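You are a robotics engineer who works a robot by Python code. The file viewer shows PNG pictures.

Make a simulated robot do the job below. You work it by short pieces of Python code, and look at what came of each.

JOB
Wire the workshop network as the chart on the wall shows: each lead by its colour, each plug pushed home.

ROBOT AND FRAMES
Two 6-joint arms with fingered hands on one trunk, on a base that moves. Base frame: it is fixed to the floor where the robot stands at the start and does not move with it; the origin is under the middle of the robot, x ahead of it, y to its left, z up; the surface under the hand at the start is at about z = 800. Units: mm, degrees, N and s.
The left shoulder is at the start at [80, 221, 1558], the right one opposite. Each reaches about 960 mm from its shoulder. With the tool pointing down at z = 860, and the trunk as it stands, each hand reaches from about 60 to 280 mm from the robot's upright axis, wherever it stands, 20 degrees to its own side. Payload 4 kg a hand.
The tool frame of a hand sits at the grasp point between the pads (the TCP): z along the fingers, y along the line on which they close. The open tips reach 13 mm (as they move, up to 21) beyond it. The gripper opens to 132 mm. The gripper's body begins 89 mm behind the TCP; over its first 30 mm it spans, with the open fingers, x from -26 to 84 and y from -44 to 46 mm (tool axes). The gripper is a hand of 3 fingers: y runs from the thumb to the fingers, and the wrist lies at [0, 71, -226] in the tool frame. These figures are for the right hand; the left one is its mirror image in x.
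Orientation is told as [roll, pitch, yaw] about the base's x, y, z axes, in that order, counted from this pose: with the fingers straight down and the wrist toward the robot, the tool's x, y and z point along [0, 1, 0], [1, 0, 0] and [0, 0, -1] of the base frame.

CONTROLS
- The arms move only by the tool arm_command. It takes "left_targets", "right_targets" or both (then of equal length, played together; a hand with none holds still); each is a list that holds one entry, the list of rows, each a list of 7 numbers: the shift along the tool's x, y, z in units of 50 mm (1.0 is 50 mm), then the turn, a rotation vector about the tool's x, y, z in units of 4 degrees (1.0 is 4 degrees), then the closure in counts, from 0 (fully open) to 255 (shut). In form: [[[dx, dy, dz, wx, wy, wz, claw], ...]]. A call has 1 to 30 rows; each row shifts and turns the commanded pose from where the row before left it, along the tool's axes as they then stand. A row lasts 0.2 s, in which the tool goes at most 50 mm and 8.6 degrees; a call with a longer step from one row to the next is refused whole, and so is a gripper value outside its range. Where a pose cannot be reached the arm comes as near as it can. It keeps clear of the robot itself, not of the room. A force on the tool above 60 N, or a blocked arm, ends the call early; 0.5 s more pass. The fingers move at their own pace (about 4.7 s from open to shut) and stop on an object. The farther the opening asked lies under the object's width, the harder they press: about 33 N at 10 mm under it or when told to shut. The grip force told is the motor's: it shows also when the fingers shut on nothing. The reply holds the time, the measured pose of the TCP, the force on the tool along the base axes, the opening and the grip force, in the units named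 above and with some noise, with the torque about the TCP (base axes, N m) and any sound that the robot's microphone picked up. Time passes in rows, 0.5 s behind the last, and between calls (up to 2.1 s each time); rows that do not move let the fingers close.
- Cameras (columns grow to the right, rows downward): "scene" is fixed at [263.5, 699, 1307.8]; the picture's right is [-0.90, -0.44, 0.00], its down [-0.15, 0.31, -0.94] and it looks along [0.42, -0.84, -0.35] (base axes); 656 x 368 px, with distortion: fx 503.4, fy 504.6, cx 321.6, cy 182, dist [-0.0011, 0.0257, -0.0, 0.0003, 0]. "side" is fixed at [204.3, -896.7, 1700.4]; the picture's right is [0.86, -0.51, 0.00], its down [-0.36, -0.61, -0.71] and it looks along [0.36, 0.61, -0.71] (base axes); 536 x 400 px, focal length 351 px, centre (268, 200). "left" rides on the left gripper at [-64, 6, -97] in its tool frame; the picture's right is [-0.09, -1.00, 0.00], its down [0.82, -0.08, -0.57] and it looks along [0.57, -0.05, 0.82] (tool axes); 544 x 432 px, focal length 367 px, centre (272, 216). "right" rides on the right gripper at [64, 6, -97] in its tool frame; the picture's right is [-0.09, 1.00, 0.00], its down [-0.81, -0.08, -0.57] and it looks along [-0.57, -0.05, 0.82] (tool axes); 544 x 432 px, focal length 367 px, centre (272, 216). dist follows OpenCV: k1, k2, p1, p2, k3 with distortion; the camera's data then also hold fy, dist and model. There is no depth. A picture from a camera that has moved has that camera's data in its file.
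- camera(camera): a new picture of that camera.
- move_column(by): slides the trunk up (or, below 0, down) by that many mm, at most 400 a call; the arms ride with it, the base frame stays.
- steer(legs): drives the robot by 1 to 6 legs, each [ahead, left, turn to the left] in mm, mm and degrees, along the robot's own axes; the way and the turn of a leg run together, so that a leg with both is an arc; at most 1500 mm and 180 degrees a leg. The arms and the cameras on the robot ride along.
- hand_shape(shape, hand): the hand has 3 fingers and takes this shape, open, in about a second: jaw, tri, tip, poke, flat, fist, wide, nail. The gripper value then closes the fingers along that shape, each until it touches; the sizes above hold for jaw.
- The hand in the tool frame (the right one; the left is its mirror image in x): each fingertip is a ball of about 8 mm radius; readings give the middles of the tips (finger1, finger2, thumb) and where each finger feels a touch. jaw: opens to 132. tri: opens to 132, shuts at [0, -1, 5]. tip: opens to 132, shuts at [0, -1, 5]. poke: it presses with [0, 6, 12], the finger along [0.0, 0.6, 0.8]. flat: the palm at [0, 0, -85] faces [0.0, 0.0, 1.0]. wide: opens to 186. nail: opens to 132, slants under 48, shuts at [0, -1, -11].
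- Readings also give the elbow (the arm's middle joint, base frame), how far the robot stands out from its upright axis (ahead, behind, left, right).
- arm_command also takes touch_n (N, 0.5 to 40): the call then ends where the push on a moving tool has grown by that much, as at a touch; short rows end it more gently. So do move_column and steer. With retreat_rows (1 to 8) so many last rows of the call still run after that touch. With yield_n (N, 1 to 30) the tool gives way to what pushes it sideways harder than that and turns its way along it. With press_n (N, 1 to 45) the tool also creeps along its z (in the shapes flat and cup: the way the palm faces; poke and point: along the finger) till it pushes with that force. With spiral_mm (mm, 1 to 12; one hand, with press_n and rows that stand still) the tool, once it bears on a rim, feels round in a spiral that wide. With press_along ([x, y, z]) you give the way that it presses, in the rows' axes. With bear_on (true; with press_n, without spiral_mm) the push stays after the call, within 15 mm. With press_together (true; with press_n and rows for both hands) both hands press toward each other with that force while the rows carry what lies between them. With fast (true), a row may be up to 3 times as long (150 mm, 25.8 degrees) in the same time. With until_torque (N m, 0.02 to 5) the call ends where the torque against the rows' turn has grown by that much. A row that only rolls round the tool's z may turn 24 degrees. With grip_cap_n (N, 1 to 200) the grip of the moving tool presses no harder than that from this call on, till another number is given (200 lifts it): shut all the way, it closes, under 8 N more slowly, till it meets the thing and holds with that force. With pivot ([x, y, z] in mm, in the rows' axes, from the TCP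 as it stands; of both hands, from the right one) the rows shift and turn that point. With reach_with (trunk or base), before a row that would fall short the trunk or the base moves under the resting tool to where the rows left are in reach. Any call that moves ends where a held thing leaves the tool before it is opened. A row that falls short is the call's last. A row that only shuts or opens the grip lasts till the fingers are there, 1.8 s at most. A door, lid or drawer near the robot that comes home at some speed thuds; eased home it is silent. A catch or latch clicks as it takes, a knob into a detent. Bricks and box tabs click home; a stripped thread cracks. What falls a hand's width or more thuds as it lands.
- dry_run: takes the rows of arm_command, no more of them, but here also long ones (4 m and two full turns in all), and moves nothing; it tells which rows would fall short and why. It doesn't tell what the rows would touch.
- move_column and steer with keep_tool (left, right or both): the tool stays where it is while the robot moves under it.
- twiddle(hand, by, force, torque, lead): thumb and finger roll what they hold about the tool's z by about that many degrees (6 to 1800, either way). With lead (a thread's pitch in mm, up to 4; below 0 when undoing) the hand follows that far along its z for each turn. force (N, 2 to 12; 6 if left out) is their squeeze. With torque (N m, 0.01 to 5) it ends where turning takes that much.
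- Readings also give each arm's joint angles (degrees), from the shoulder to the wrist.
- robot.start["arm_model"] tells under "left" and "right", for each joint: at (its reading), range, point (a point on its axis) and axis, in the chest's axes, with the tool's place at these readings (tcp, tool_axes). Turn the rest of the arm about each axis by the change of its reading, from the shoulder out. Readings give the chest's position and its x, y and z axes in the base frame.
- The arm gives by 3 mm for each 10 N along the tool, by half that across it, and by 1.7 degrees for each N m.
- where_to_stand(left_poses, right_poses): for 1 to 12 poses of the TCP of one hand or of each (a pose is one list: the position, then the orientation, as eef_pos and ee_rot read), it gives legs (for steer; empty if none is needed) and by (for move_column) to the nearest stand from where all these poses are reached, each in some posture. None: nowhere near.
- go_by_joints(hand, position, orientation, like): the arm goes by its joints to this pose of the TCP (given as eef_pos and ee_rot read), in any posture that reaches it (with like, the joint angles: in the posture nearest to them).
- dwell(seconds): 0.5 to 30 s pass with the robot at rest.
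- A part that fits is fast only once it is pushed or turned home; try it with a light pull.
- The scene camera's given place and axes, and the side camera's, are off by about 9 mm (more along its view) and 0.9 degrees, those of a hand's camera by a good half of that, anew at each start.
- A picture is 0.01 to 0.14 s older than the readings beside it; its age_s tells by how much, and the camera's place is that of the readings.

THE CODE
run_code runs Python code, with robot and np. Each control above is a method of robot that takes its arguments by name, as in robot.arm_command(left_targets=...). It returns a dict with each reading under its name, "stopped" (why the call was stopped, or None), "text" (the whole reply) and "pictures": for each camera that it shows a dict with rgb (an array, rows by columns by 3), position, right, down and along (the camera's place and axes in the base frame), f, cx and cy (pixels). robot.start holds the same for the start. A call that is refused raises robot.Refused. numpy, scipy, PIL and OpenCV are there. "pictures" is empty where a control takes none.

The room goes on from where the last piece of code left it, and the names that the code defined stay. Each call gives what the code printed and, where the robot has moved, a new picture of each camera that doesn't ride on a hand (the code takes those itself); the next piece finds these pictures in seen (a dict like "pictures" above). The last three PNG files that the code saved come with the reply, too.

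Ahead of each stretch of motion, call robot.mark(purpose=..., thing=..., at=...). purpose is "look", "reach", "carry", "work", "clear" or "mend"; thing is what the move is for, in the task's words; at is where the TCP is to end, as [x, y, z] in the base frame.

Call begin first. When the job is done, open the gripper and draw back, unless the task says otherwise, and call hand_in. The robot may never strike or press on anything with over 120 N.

Request:
begin()

```text
The code runs in /workdir/runs/start0.
time: 0.0
left_eef_pos: [564.5, -54.7, 985.5]
left_ee_rot: [0.1, 0.1, -0.1]
left_contact_force: [0.4, -0.1, 0.6]
left_wrist_torque: [-0.01, 0.03, -0.01]
left_width: 131.9
left_gripper_force: 0.0
left_shape: jaw
left_fingertips: [[-12.5, 73.8, 5.1], [11.4, 74.9, 5.0], [-0.5, -75.3, 4.4]]
left_joint angles: [-26.5, 43.8, 0.0, 35.6, 18.4, -115.1, 28.9]
left_elbow: [335.7, 93.5, 1314.4]
right_eef_pos: [600.6, -221.6, 941.8]
right_ee_rot: [0.0, 0.1, 0.0]
right_contact_force: [0.0, -0.1, -0.3]
right_wrist_torque: [-0.01, 0.01, 0.01]
right_width: 132.0
right_gripper_force: 0.2
right_shape: jaw
right_fingertips: [[12.0, 74.6, 5.7], [-11.7, 73.9, 5.2], [0.3, -74.9, 3.8]]
right_joint angles: [0.0, 38.8, 0.0, 37.3, 0.0, -115.9, 0.0]
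right_elbow: [343.1, -220.1, 1288.8]
trunk travel left (down, up): [-811.0, 29.0]
robot x, y, heading: [-2.0, -2.6, 0.1]
stands out: [726.0, 290.0, 316.0, 294.0]
chest position: [5.5, -0.8, 1558.0]
chest axes: [[1.0, 0.0, -0.0035], [0.0, 1.0, 0.0008], [0.0035, -0.0008, 1.0]]
at 0 s; pictures: scene, side
```

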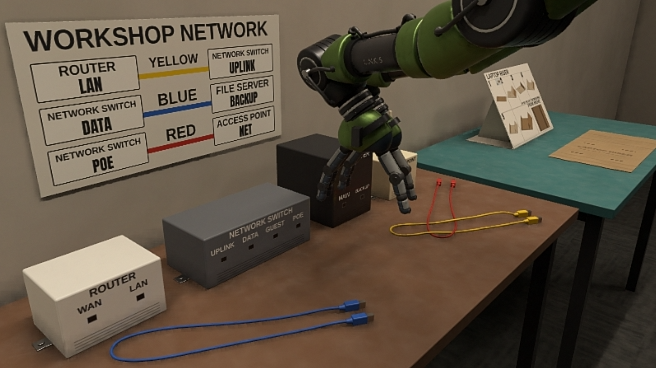

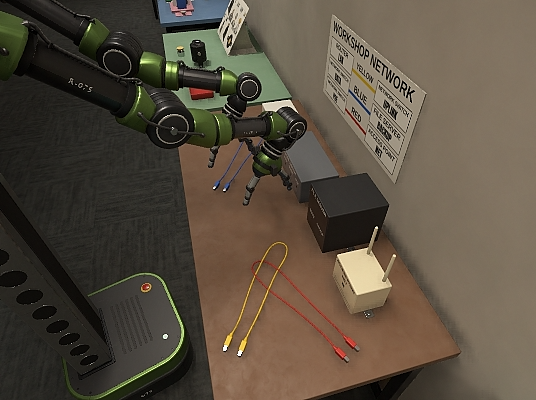

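```python
from PIL import Image
import cv2, json
print(robot.start.keys())
print(robot.start['arm_model'])
P={}
for c in ['scene','side','left','right']:
    r=robot.camera(camera=c)
    P[c]=r['pictures'][c]
    print(c,{k:v for k,v in P[c].items() if k!='rgb'})
def save(a,name,s=2):
    im=Image.fromarray(np.asarray(a).astype(np.uint8))
    im=im.resize((int(im.width*s),int(im.height*s)),Image.LANCZOS); im.save(name)
save(P['scene']['rgb'],'scene.png',3)
save(P['left']['rgb'],'left.png');save(P['right']['rgb'],'right.png')
```

```text
dict_keys(['stopped', 'text', 'time', 'left_eef_pos', 'left_ee_rot', 'left_contact_force', 'left_wrist_torque', 'left_width', 'left_gripper_force', 'left_shape', 'left_fingertips', 'left_joint angles', 'left_elbow', 'right_eef_pos', 'right_ee_rot', 'right_contact_force', 'right_wrist_torque', 'right_width', 'right_gripper_force', 'right_shape', 'right_fingertips', 'right_joint angles', 'right_elbow', 'trunk travel left (down, up)', 'robot x, y, heading', 'stands out', 'chest position', 'chest axes', 'pictures', 'arm_model'])
{'left': {'at': [-26.47, 43.81, 0.0, 35.64, 18.38, -115.06, 28.93], 'range': [[-107.0, 107.0], [-66.0, 124.0], [0.0, 0.0], [2.0, 147.0], [-164.0, 164.0], [-115.0, 115.0], [-172.0, 172.0]], 'point': [[74.2, 222.1, 103.8], [74.5, 222.1, 0.2], [144.5, 187.3, -80.7], [332.3, 93.9, -243.1], [422.5, 49.0, -300.1], [627.4, -52.9, -341.9], [582.7, -53.0, -395.8]], 'axis': [[-0.0035, 0.0008, 1.0], [-0.4458, -0.8951, -0.0009], [0.0, 0.0, 0.0], [-0.4458, -0.8951, -0.0009], [-0.8806, 0.4384, 0.1797], [-0.3725, -0.875, 0.3093], [0.6383, 0.0004, 0.7698]], 'slides': [False, False, False, False, False, False, False], 'tcp': [558.0, -53.1, -567.9], 'tool_axes': [[0.0002, 1.0, -0.0007], [1.0, -0.0002, 0.0058], [0.0058, -0.0007, -1.0]]},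 'right': {'at': [0.0, 38.78, 0.0, 37.27, 0.0, -115.92, 0.0], 'range': [[-107.0, 107.0], [-66.0, 124.0], [0.0, 0.0], [2.0, 147.0], [-164.0, 164.0], [-115.0, 115.0], [-172.0, 172.0]], 'point': [[74.2, -219.5, 104.2], [74.5, -219.6, 0.6], [145.3, -219.7, -86.9], [339.9, -219.8, -267.0], [437.2, -219.9, -329.9], [663.1, -219.9, -385.2], [618.4, -220.0, -439.1]], 'axis': [[0.0035, -0.0008, -1.0], [0.0, -1.0, 0.0008], [0.0, 0.0, 0.0], [0.0, -1.0, 0.0008], [0.9714, -0.0002, -0.2376], [0.0, -1.0, 0.0009], [-0.6383, -0.0007, -0.7698]], 'slides': [False, False, False, False, False, False, False], 'tcp': [593.7, -220.1, -611.2], 'tool_axes': [[0.0, 1.0, -0.0009], [1.0, 0.0, 0.0058], [0.0058, -0.0009, -1.0]]}}
scene {'position': array([ 263.5,  699. , 1307.8]), 'right': array([-0.8962, -0.4437,  0.    ]), 'down': array([-0.1535,  0.3102, -0.9382]), 'along': array([ 0.4162, -0.8408, -0.3461]), 'f': 503.4, 'cx': 321.6, 'cy': 182.0, 'fy': 504.6, 'dist': array([-0.0011,  0.0257, -0.    ,  0.0003,  0.    ]), 'model': 'radial', 'age_s': 0.054}
side {'position': array([ 204.3, -896.7, 1700.4]), 'right': array([ 0.8617, -0.5074,  0.    ]), 'down': array([-0.3588, -0.6093, -0.7071]), 'along': array([ 0.3588,  0.6093, -0.7071]), 'f': 351.3, 'cx': 268.0, 'cy': 200.0, 'age_s': 0.045}
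left {'position': array([ 569.9, -116.5, 1082.3]), 'right': array([-0.9956, -0.0937,  0.0034]), 'down': array([-0.0746,  0.8132,  0.5771]), 'along': array([-0.0568,  0.5743, -0.8167]), 'f': 367.4, 'cx': 272.0, 'cy': 216.0, 'age_s': 0.042}
right {'position': array([ 605.9, -157.1, 1039.3]), 'right': array([ 9.958e-01, -9.130e-02, -8.000e-04]), 'down': array([-0.0743, -0.8156,  0.5738]), 'along': array([-0.053 , -0.5714, -0.8189]), 'f': 367.4, 'cx': 272.0, 'cy': 216.0, 'age_s': 0.048}
at 0 s; pictures: scene.png, left.png, right.png
```

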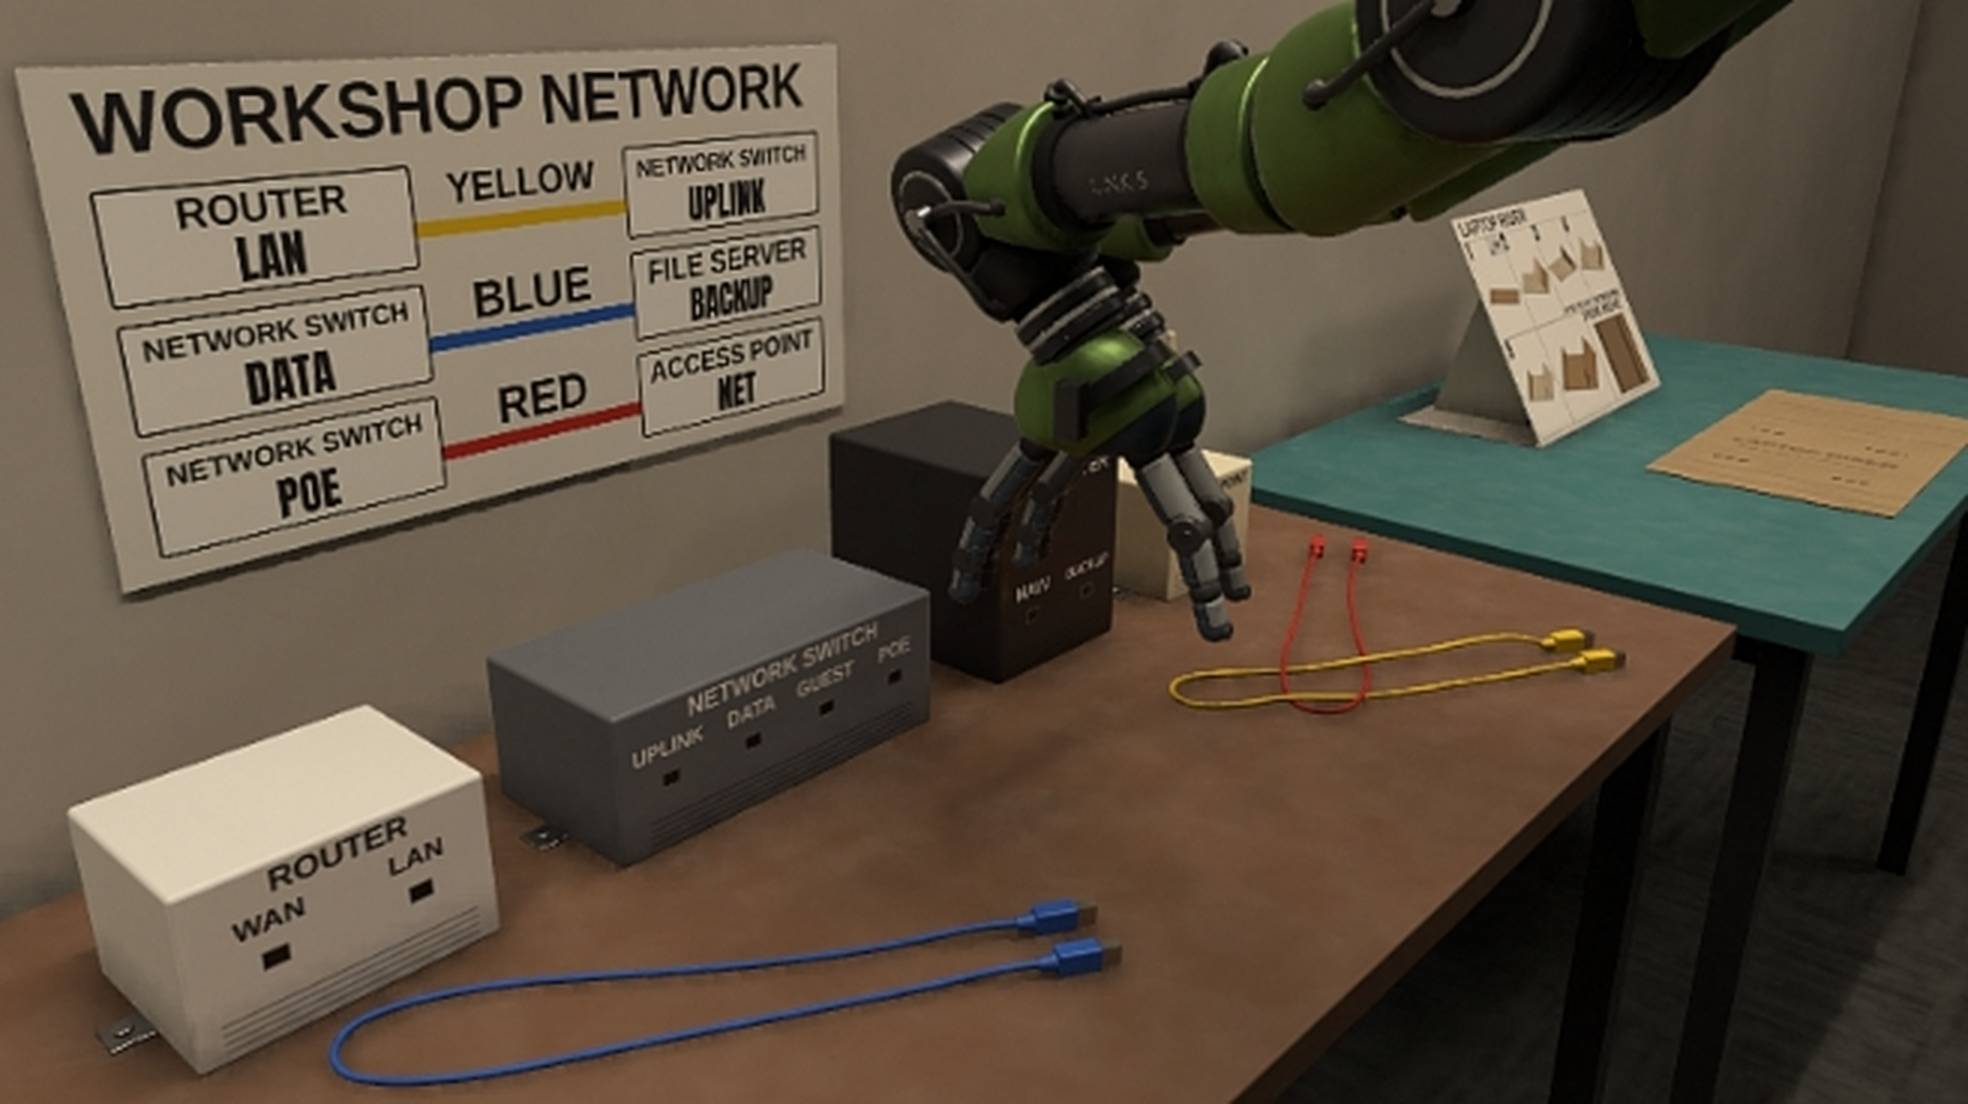

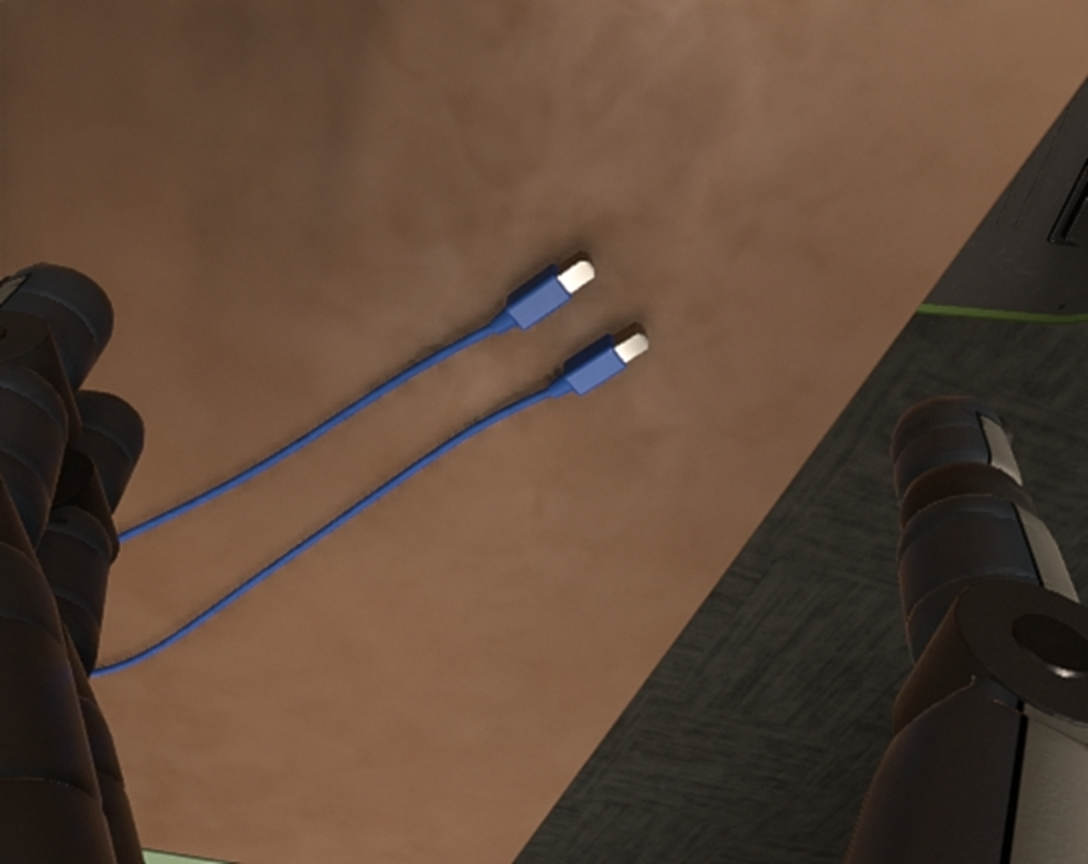

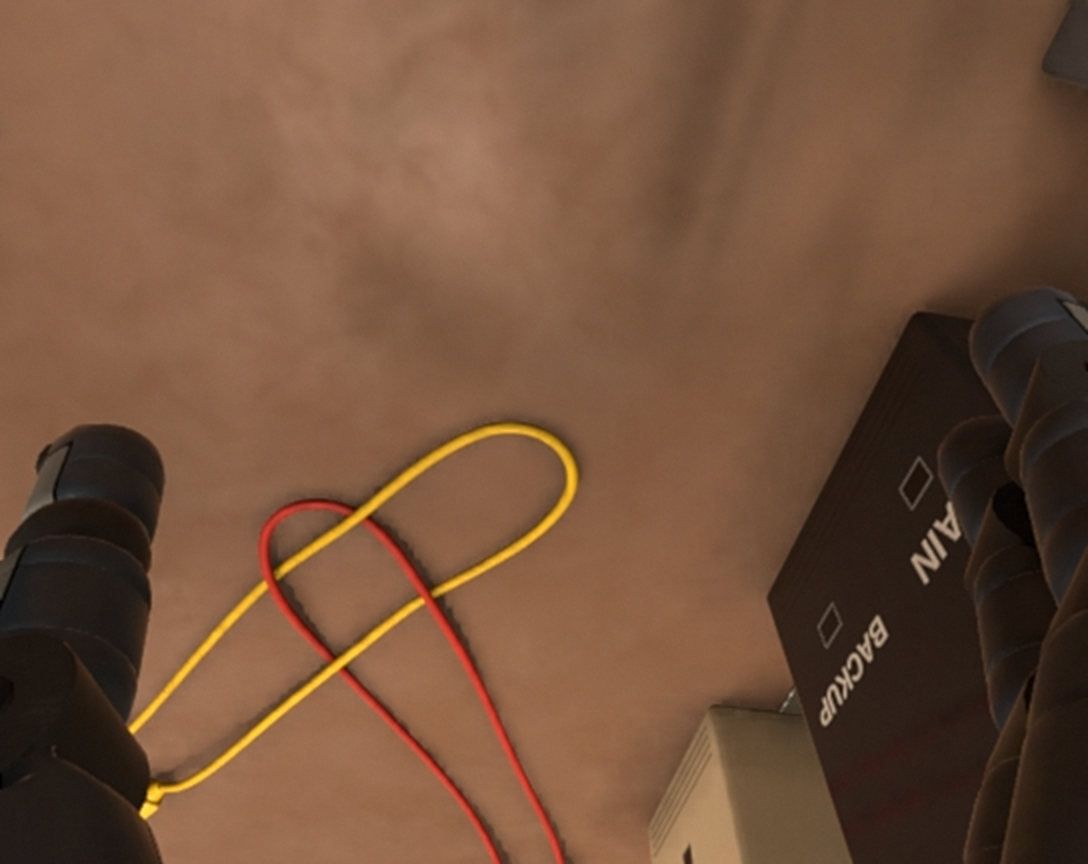

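```python
def crop(p,box,name,s=5):
    a=np.asarray(p['rgb'] if isinstance(p,dict) else p).astype(np.uint8)
    im=Image.fromarray(a).crop(box)
    im=im.resize((int(im.width*s),int(im.height*s)),Image.BICUBIC); im.save(name)
def avgpic(c,n=6):
    ps=[robot.camera(camera=c)['pictures'][c] for _ in range(n)]
    p=dict(ps[-1]); p['rgb']=np.mean([q['rgb'].astype(float) for q in ps],0)
    for k in ['position','right','down','along']:
        p[k]=np.mean([q[k] for q in ps],0)
    return p
for c in P: P[c]=avgpic(c)
P0=dict(P)
crop(P['right'],(100,190,320,380),'a.png',6)
crop(P['side'],(190,80,470,400),'b.png',4)
crop(P['scene'],(370,150,560,260),'c.png',8)
def ray(p,u,v):
    fx=p['f']; fy=p.get('fy',fx)
    x=(u-p['cx'])/fx; y=(v-p['cy'])/fy
    if 'dist' in p:
        q=cv2.undistortPoints(np.array([[[u,v]]],float),np.array([[fx,0,p['cx']],[0,fy,p['cy']],[0,0,1]]),np.array(p['dist']))[0,0]; x,y=q
    d=np.array(p['along'])+x*np.array(p['right'])+y*np.array(p['down'])
    return np.array(p['position']),d/np.linalg.norm(d)
def onz(p,u,v,z=800):
    o,d=ray(p,u,v); return o+d*(z-o[2])/d[2]
def proj(p,X):
    d=np.array(X,float)-p['position']; z=d@p['along']; x=d@p['right']/z; y=d@p['down']/z
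    if 'dist' in p:
        k1,k2,p1,p2,k3=p['dist']; r2=x*x+y*y; k=1+k1*r2+k2*r2*r2+k3*r2**3
        x,y=x*k+2*p1*x*y+p2*(r2+2*x*x), y*k+p1*(r2+2*y*y)+2*p2*x*y
    return np.array([p['cx']+p['f']*x,p['cy']+p.get('fy',p['f'])*y])
def tri(obs):
    A=np.zeros((3,3));b=np.zeros(3)
    rs=[ray(*o) for o in obs]
    for o,d in rs:
        M=np.eye(3)-np.outer(d,d);A+=M;b+=M@o
    X=np.linalg.solve(A,b)
    return X,[float(np.linalg.norm(np.cross(X-o,d))) for o,d in rs]
np.set_printoptions(precision=1,suppress=True)
S=P['scene']
for n,(u,v) in dict(routerFL=(200,1073),routerFR=(498,930),swFL=(625,866),swFR=(930,718),fsFL=(1000,683),fsFR=(1112,628),apFL=(1168,600),tabCorner=(1735,627),tabEdge=(1230,1100),blue1=(1055,917),blue2=(1078,957),y1=(1568,642),y2=(1600,660),r1=(1317,548),r2=(1359,550)).items():
    print(n,onz(S,u/3-.33,v/3-.33))
print(robot.camera(camera='side')['text'])
```

```text
routerFL [881.1 313.9 800. ]
routerFR [833.6 155.1 800. ]
swFL [810.8  68.4 800. ]
swFR [ 735.4 -194.2  800. ]
fsFL [ 714.3 -272.   800. ]
fsFR [ 675.1 -412.1  800. ]
apFL [ 653.2 -492.7  800. ]
tabCorner [ 202.5 -648.8  800. ]
tabEdge [413.6 105.3 800. ]
blue1 [551.    0.8 800. ]
blue2 [524.2  30.8 800. ]
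y1 [ 325.6 -552.7  800. ]
y2 [ 298.6 -526.1  800. ]
r1 [ 567.7 -683.2  800. ]
r2 [ 530.  -695.7  800. ]
taken
at 0 s; pictures: a.png, b.png, c.png
```

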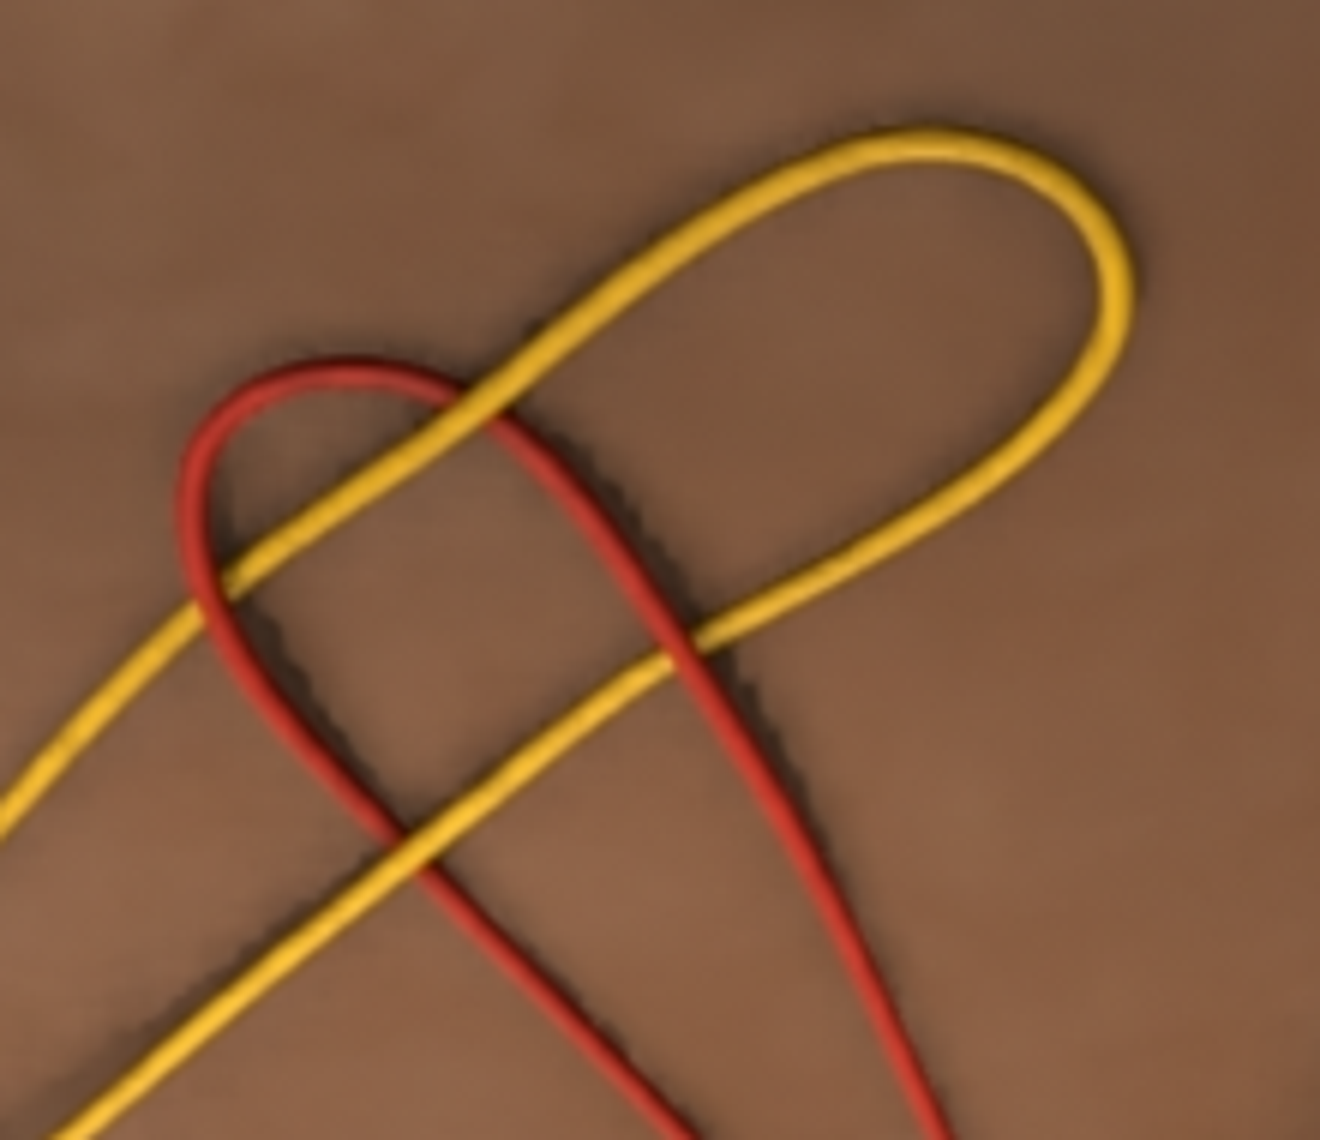

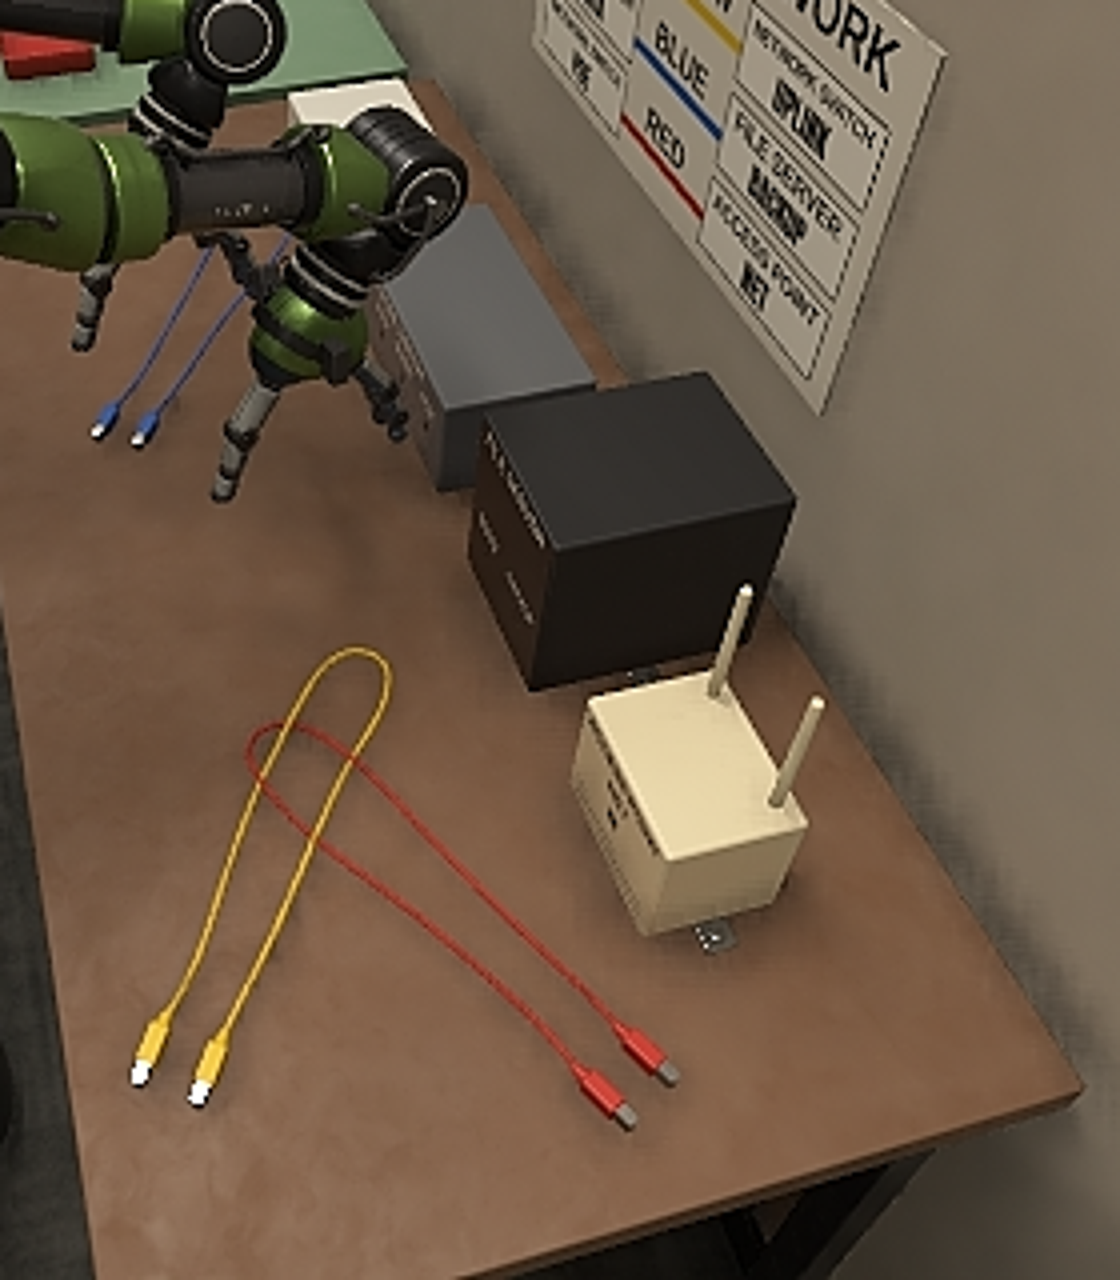

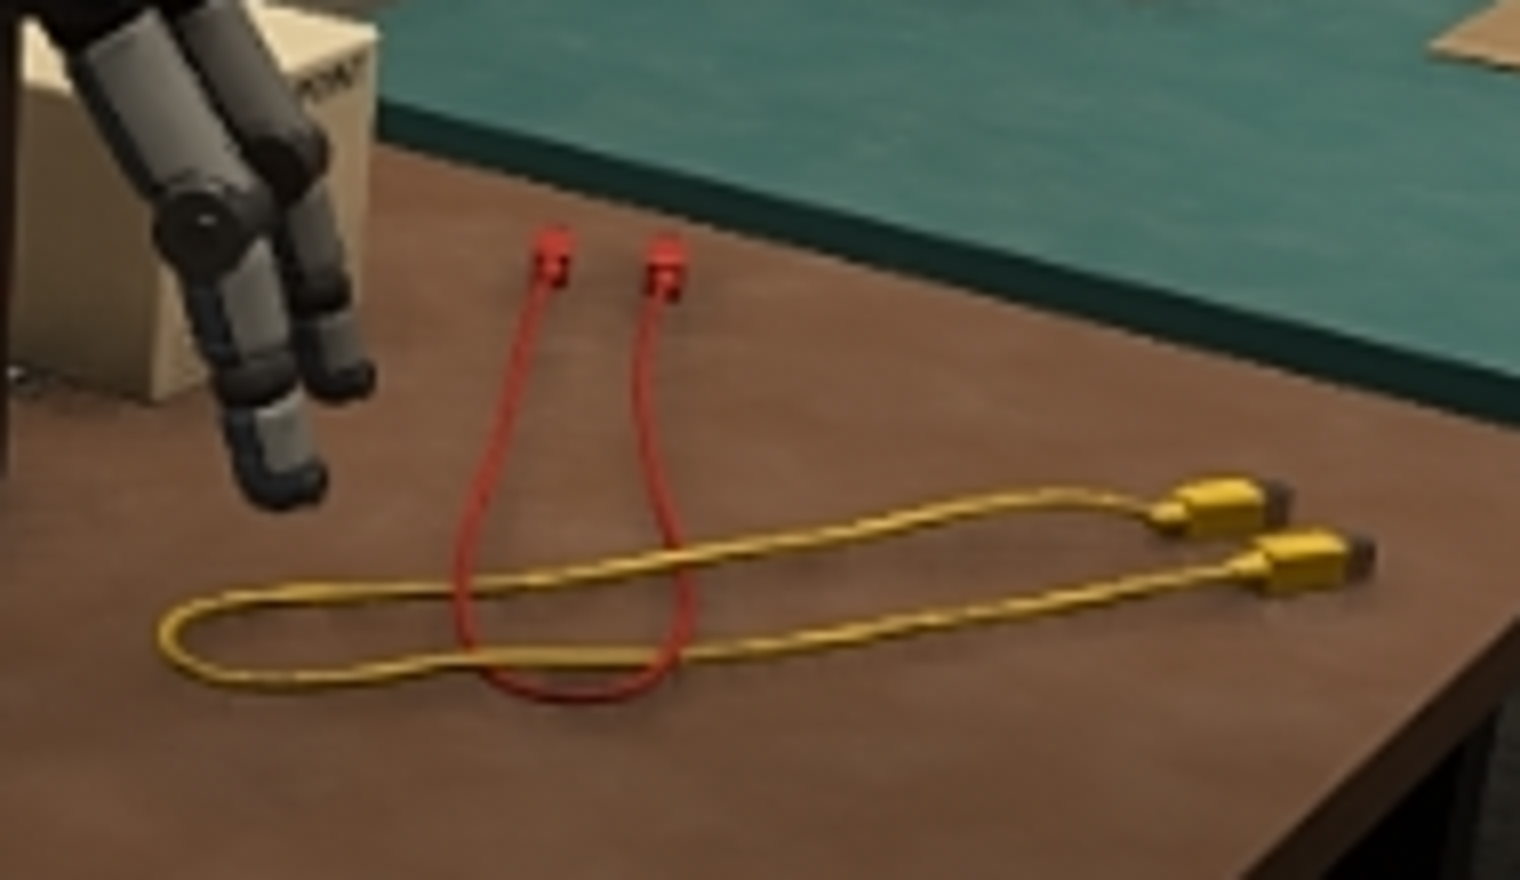

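```python
crop(P['left'],(235,115,335,205),'a.png',12)
crop(P['scene'],(325,290,385,335),'b.png',20)
a=np.clip((P['right']['rgb']/255)**0.55*255,0,255)
crop(a,(370,140,544,400),'c.png',5)
```

```text
at 0 s; pictures: a.png, b.png, c.png
```

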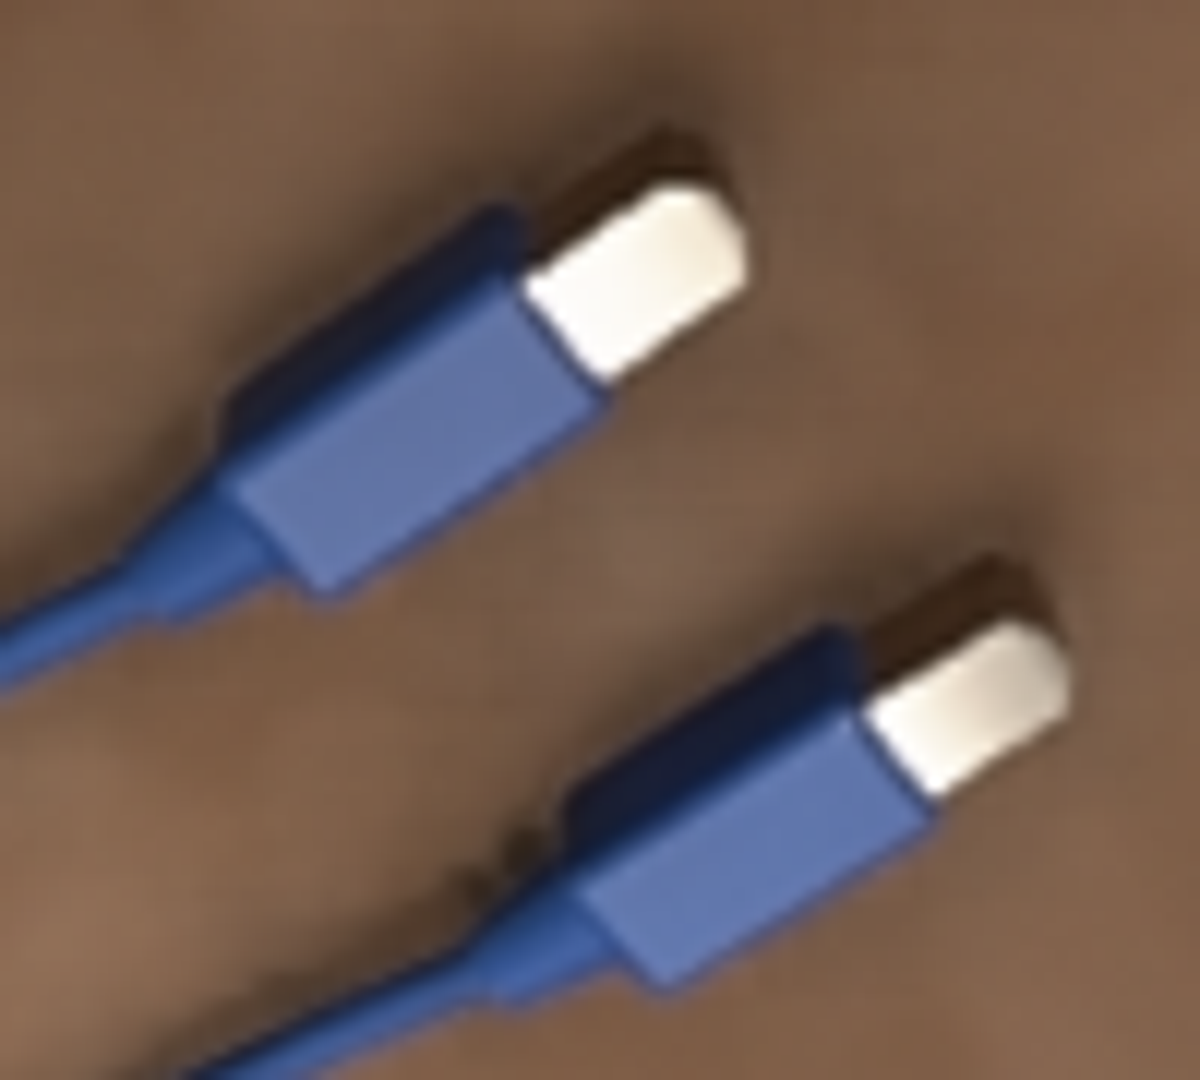

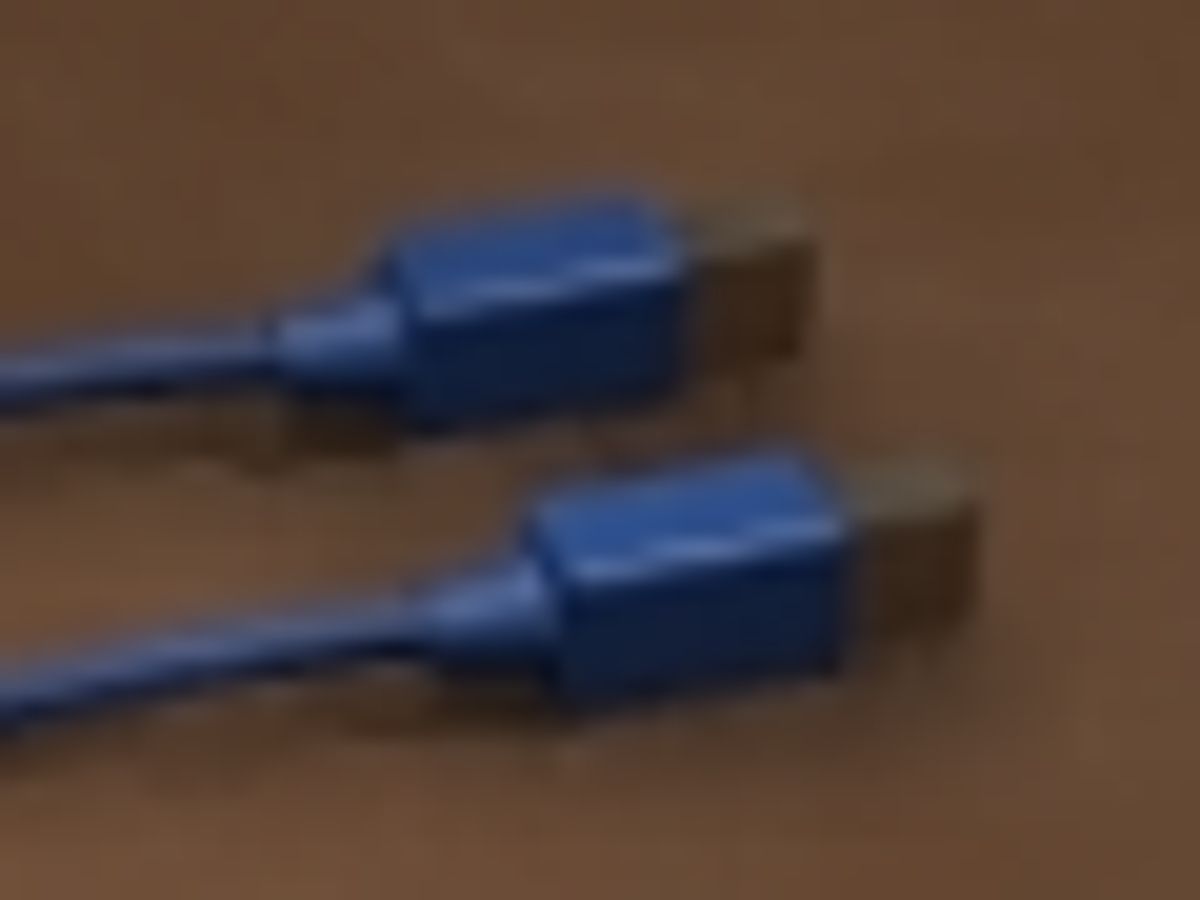

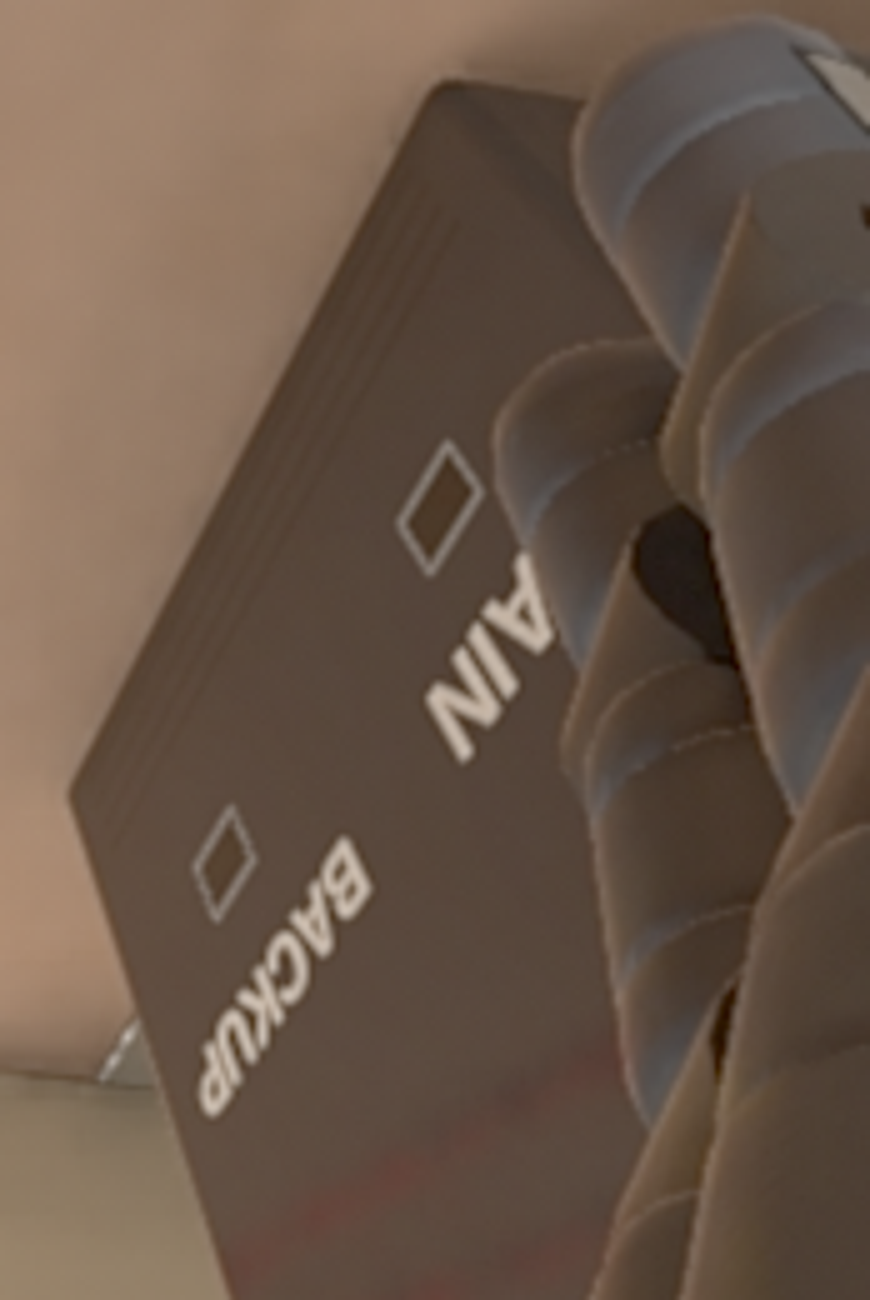

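```python
def uv(box,s,x,y): return (box[0]+x/s-0.5, box[1]+y/s-0.5)
L=P['left']; bx=(235,115)
for n,(x,y,z) in dict(a=(218,482,814),b=(510,268,814),c=(615,402,814),d=(325,610,814),bot1=(222,405,800),bot2=(510,197,800),n1=(522,290,812),n2=(603,383,812),tip=(725,215,812),boot=(145,595,807)).items():
    print(n,onz(L,*uv(bx,12,x,y),z))
print()
for n,(x,y,z) in dict(a=(562,882,814),b=(855,695,814),c=(942,820,814),d=(662,1003,814),bot1=(563,805,800),bot2=(840,617,800),n1=(865,713,812),n2=(935,798,812),tip=(1052,648,812)).items():
    print(n,onz(L,*uv(bx,12,x,y),z))
print(tri([(L,*uv(bx,12,417,440)),(S,*uv((325,290),20,535,255))]))
print(tri([(L,*uv(bx,12,755,850)),(S,*uv((325,290),20,690,515))]))
Rr=P['right']
print('fs corners',onz(Rr,*uv((370,140),5,440,75)),onz(Rr,*uv((370,140),5,66,795)))
print('main',tri([(Rr,*uv((370,140),5,440,508)),(S,1031/3-.5,615/3-.5)]))
print('backup',tri([(Rr,*uv((370,140),5,226,865)),(S,1087/3-.5,591/3-.5)]))
crop(P['scene'],(10,170,330,368),'a.png',6)
crop(np.clip((P['scene']['rgb']/255)**0.6*255,0,255),(260,120,440,250),'b.png',8)
crop(np.clip((P['side']['rgb']/255)**0.7*255,0,255),(275,130,405,330),'c.png',7)
```

```text
a [572.3  13.8 814. ]
b [554.4  -3.1 814. ]
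c [546.6   5.6 814. ]
d [564.4  22.6 814. ]
bot1 [572.5  14.7 800. ]
bot2 [554.1  -2.2 800. ]
n1 [553.4  -0.8 812. ]
n2 [547.4   5.2 812. ]
tip [540.8  -7.1 812. ]
boot [576.8  26.2 807. ]

a [546.1  42.5 814. ]
b [527.6  25.8 814. ]
c [520.1  35.  814. ]
d [537.8  51.9 814. ]
bot1 [545.5  44.2 800. ]
bot2 [527.4  27.1 800. ]
n1 [526.4  28.2 812. ]
n2 [520.5  34.4 812. ]
tip [514.3  22.  812. ]
(array([554. ,   8.8, 811.3]), [5.5817515842103305, 5.581751584210434])
(array([527.3,  38.2, 811.3]), [5.49022900835607, 5.490229008356116])
fs corners [ 726.7 -282.8  800. ] [ 685.8 -428.2  800. ]
main (array([ 719.4, -333.7,  834.7]), [2.9136114401485513, 2.9136114401481374])
backup (array([ 704.2, -419.3,  826.4]), [1.941869991811725, 1.9418699918118192])
at 0 s; pictures: a.png, b.png, c.png
```

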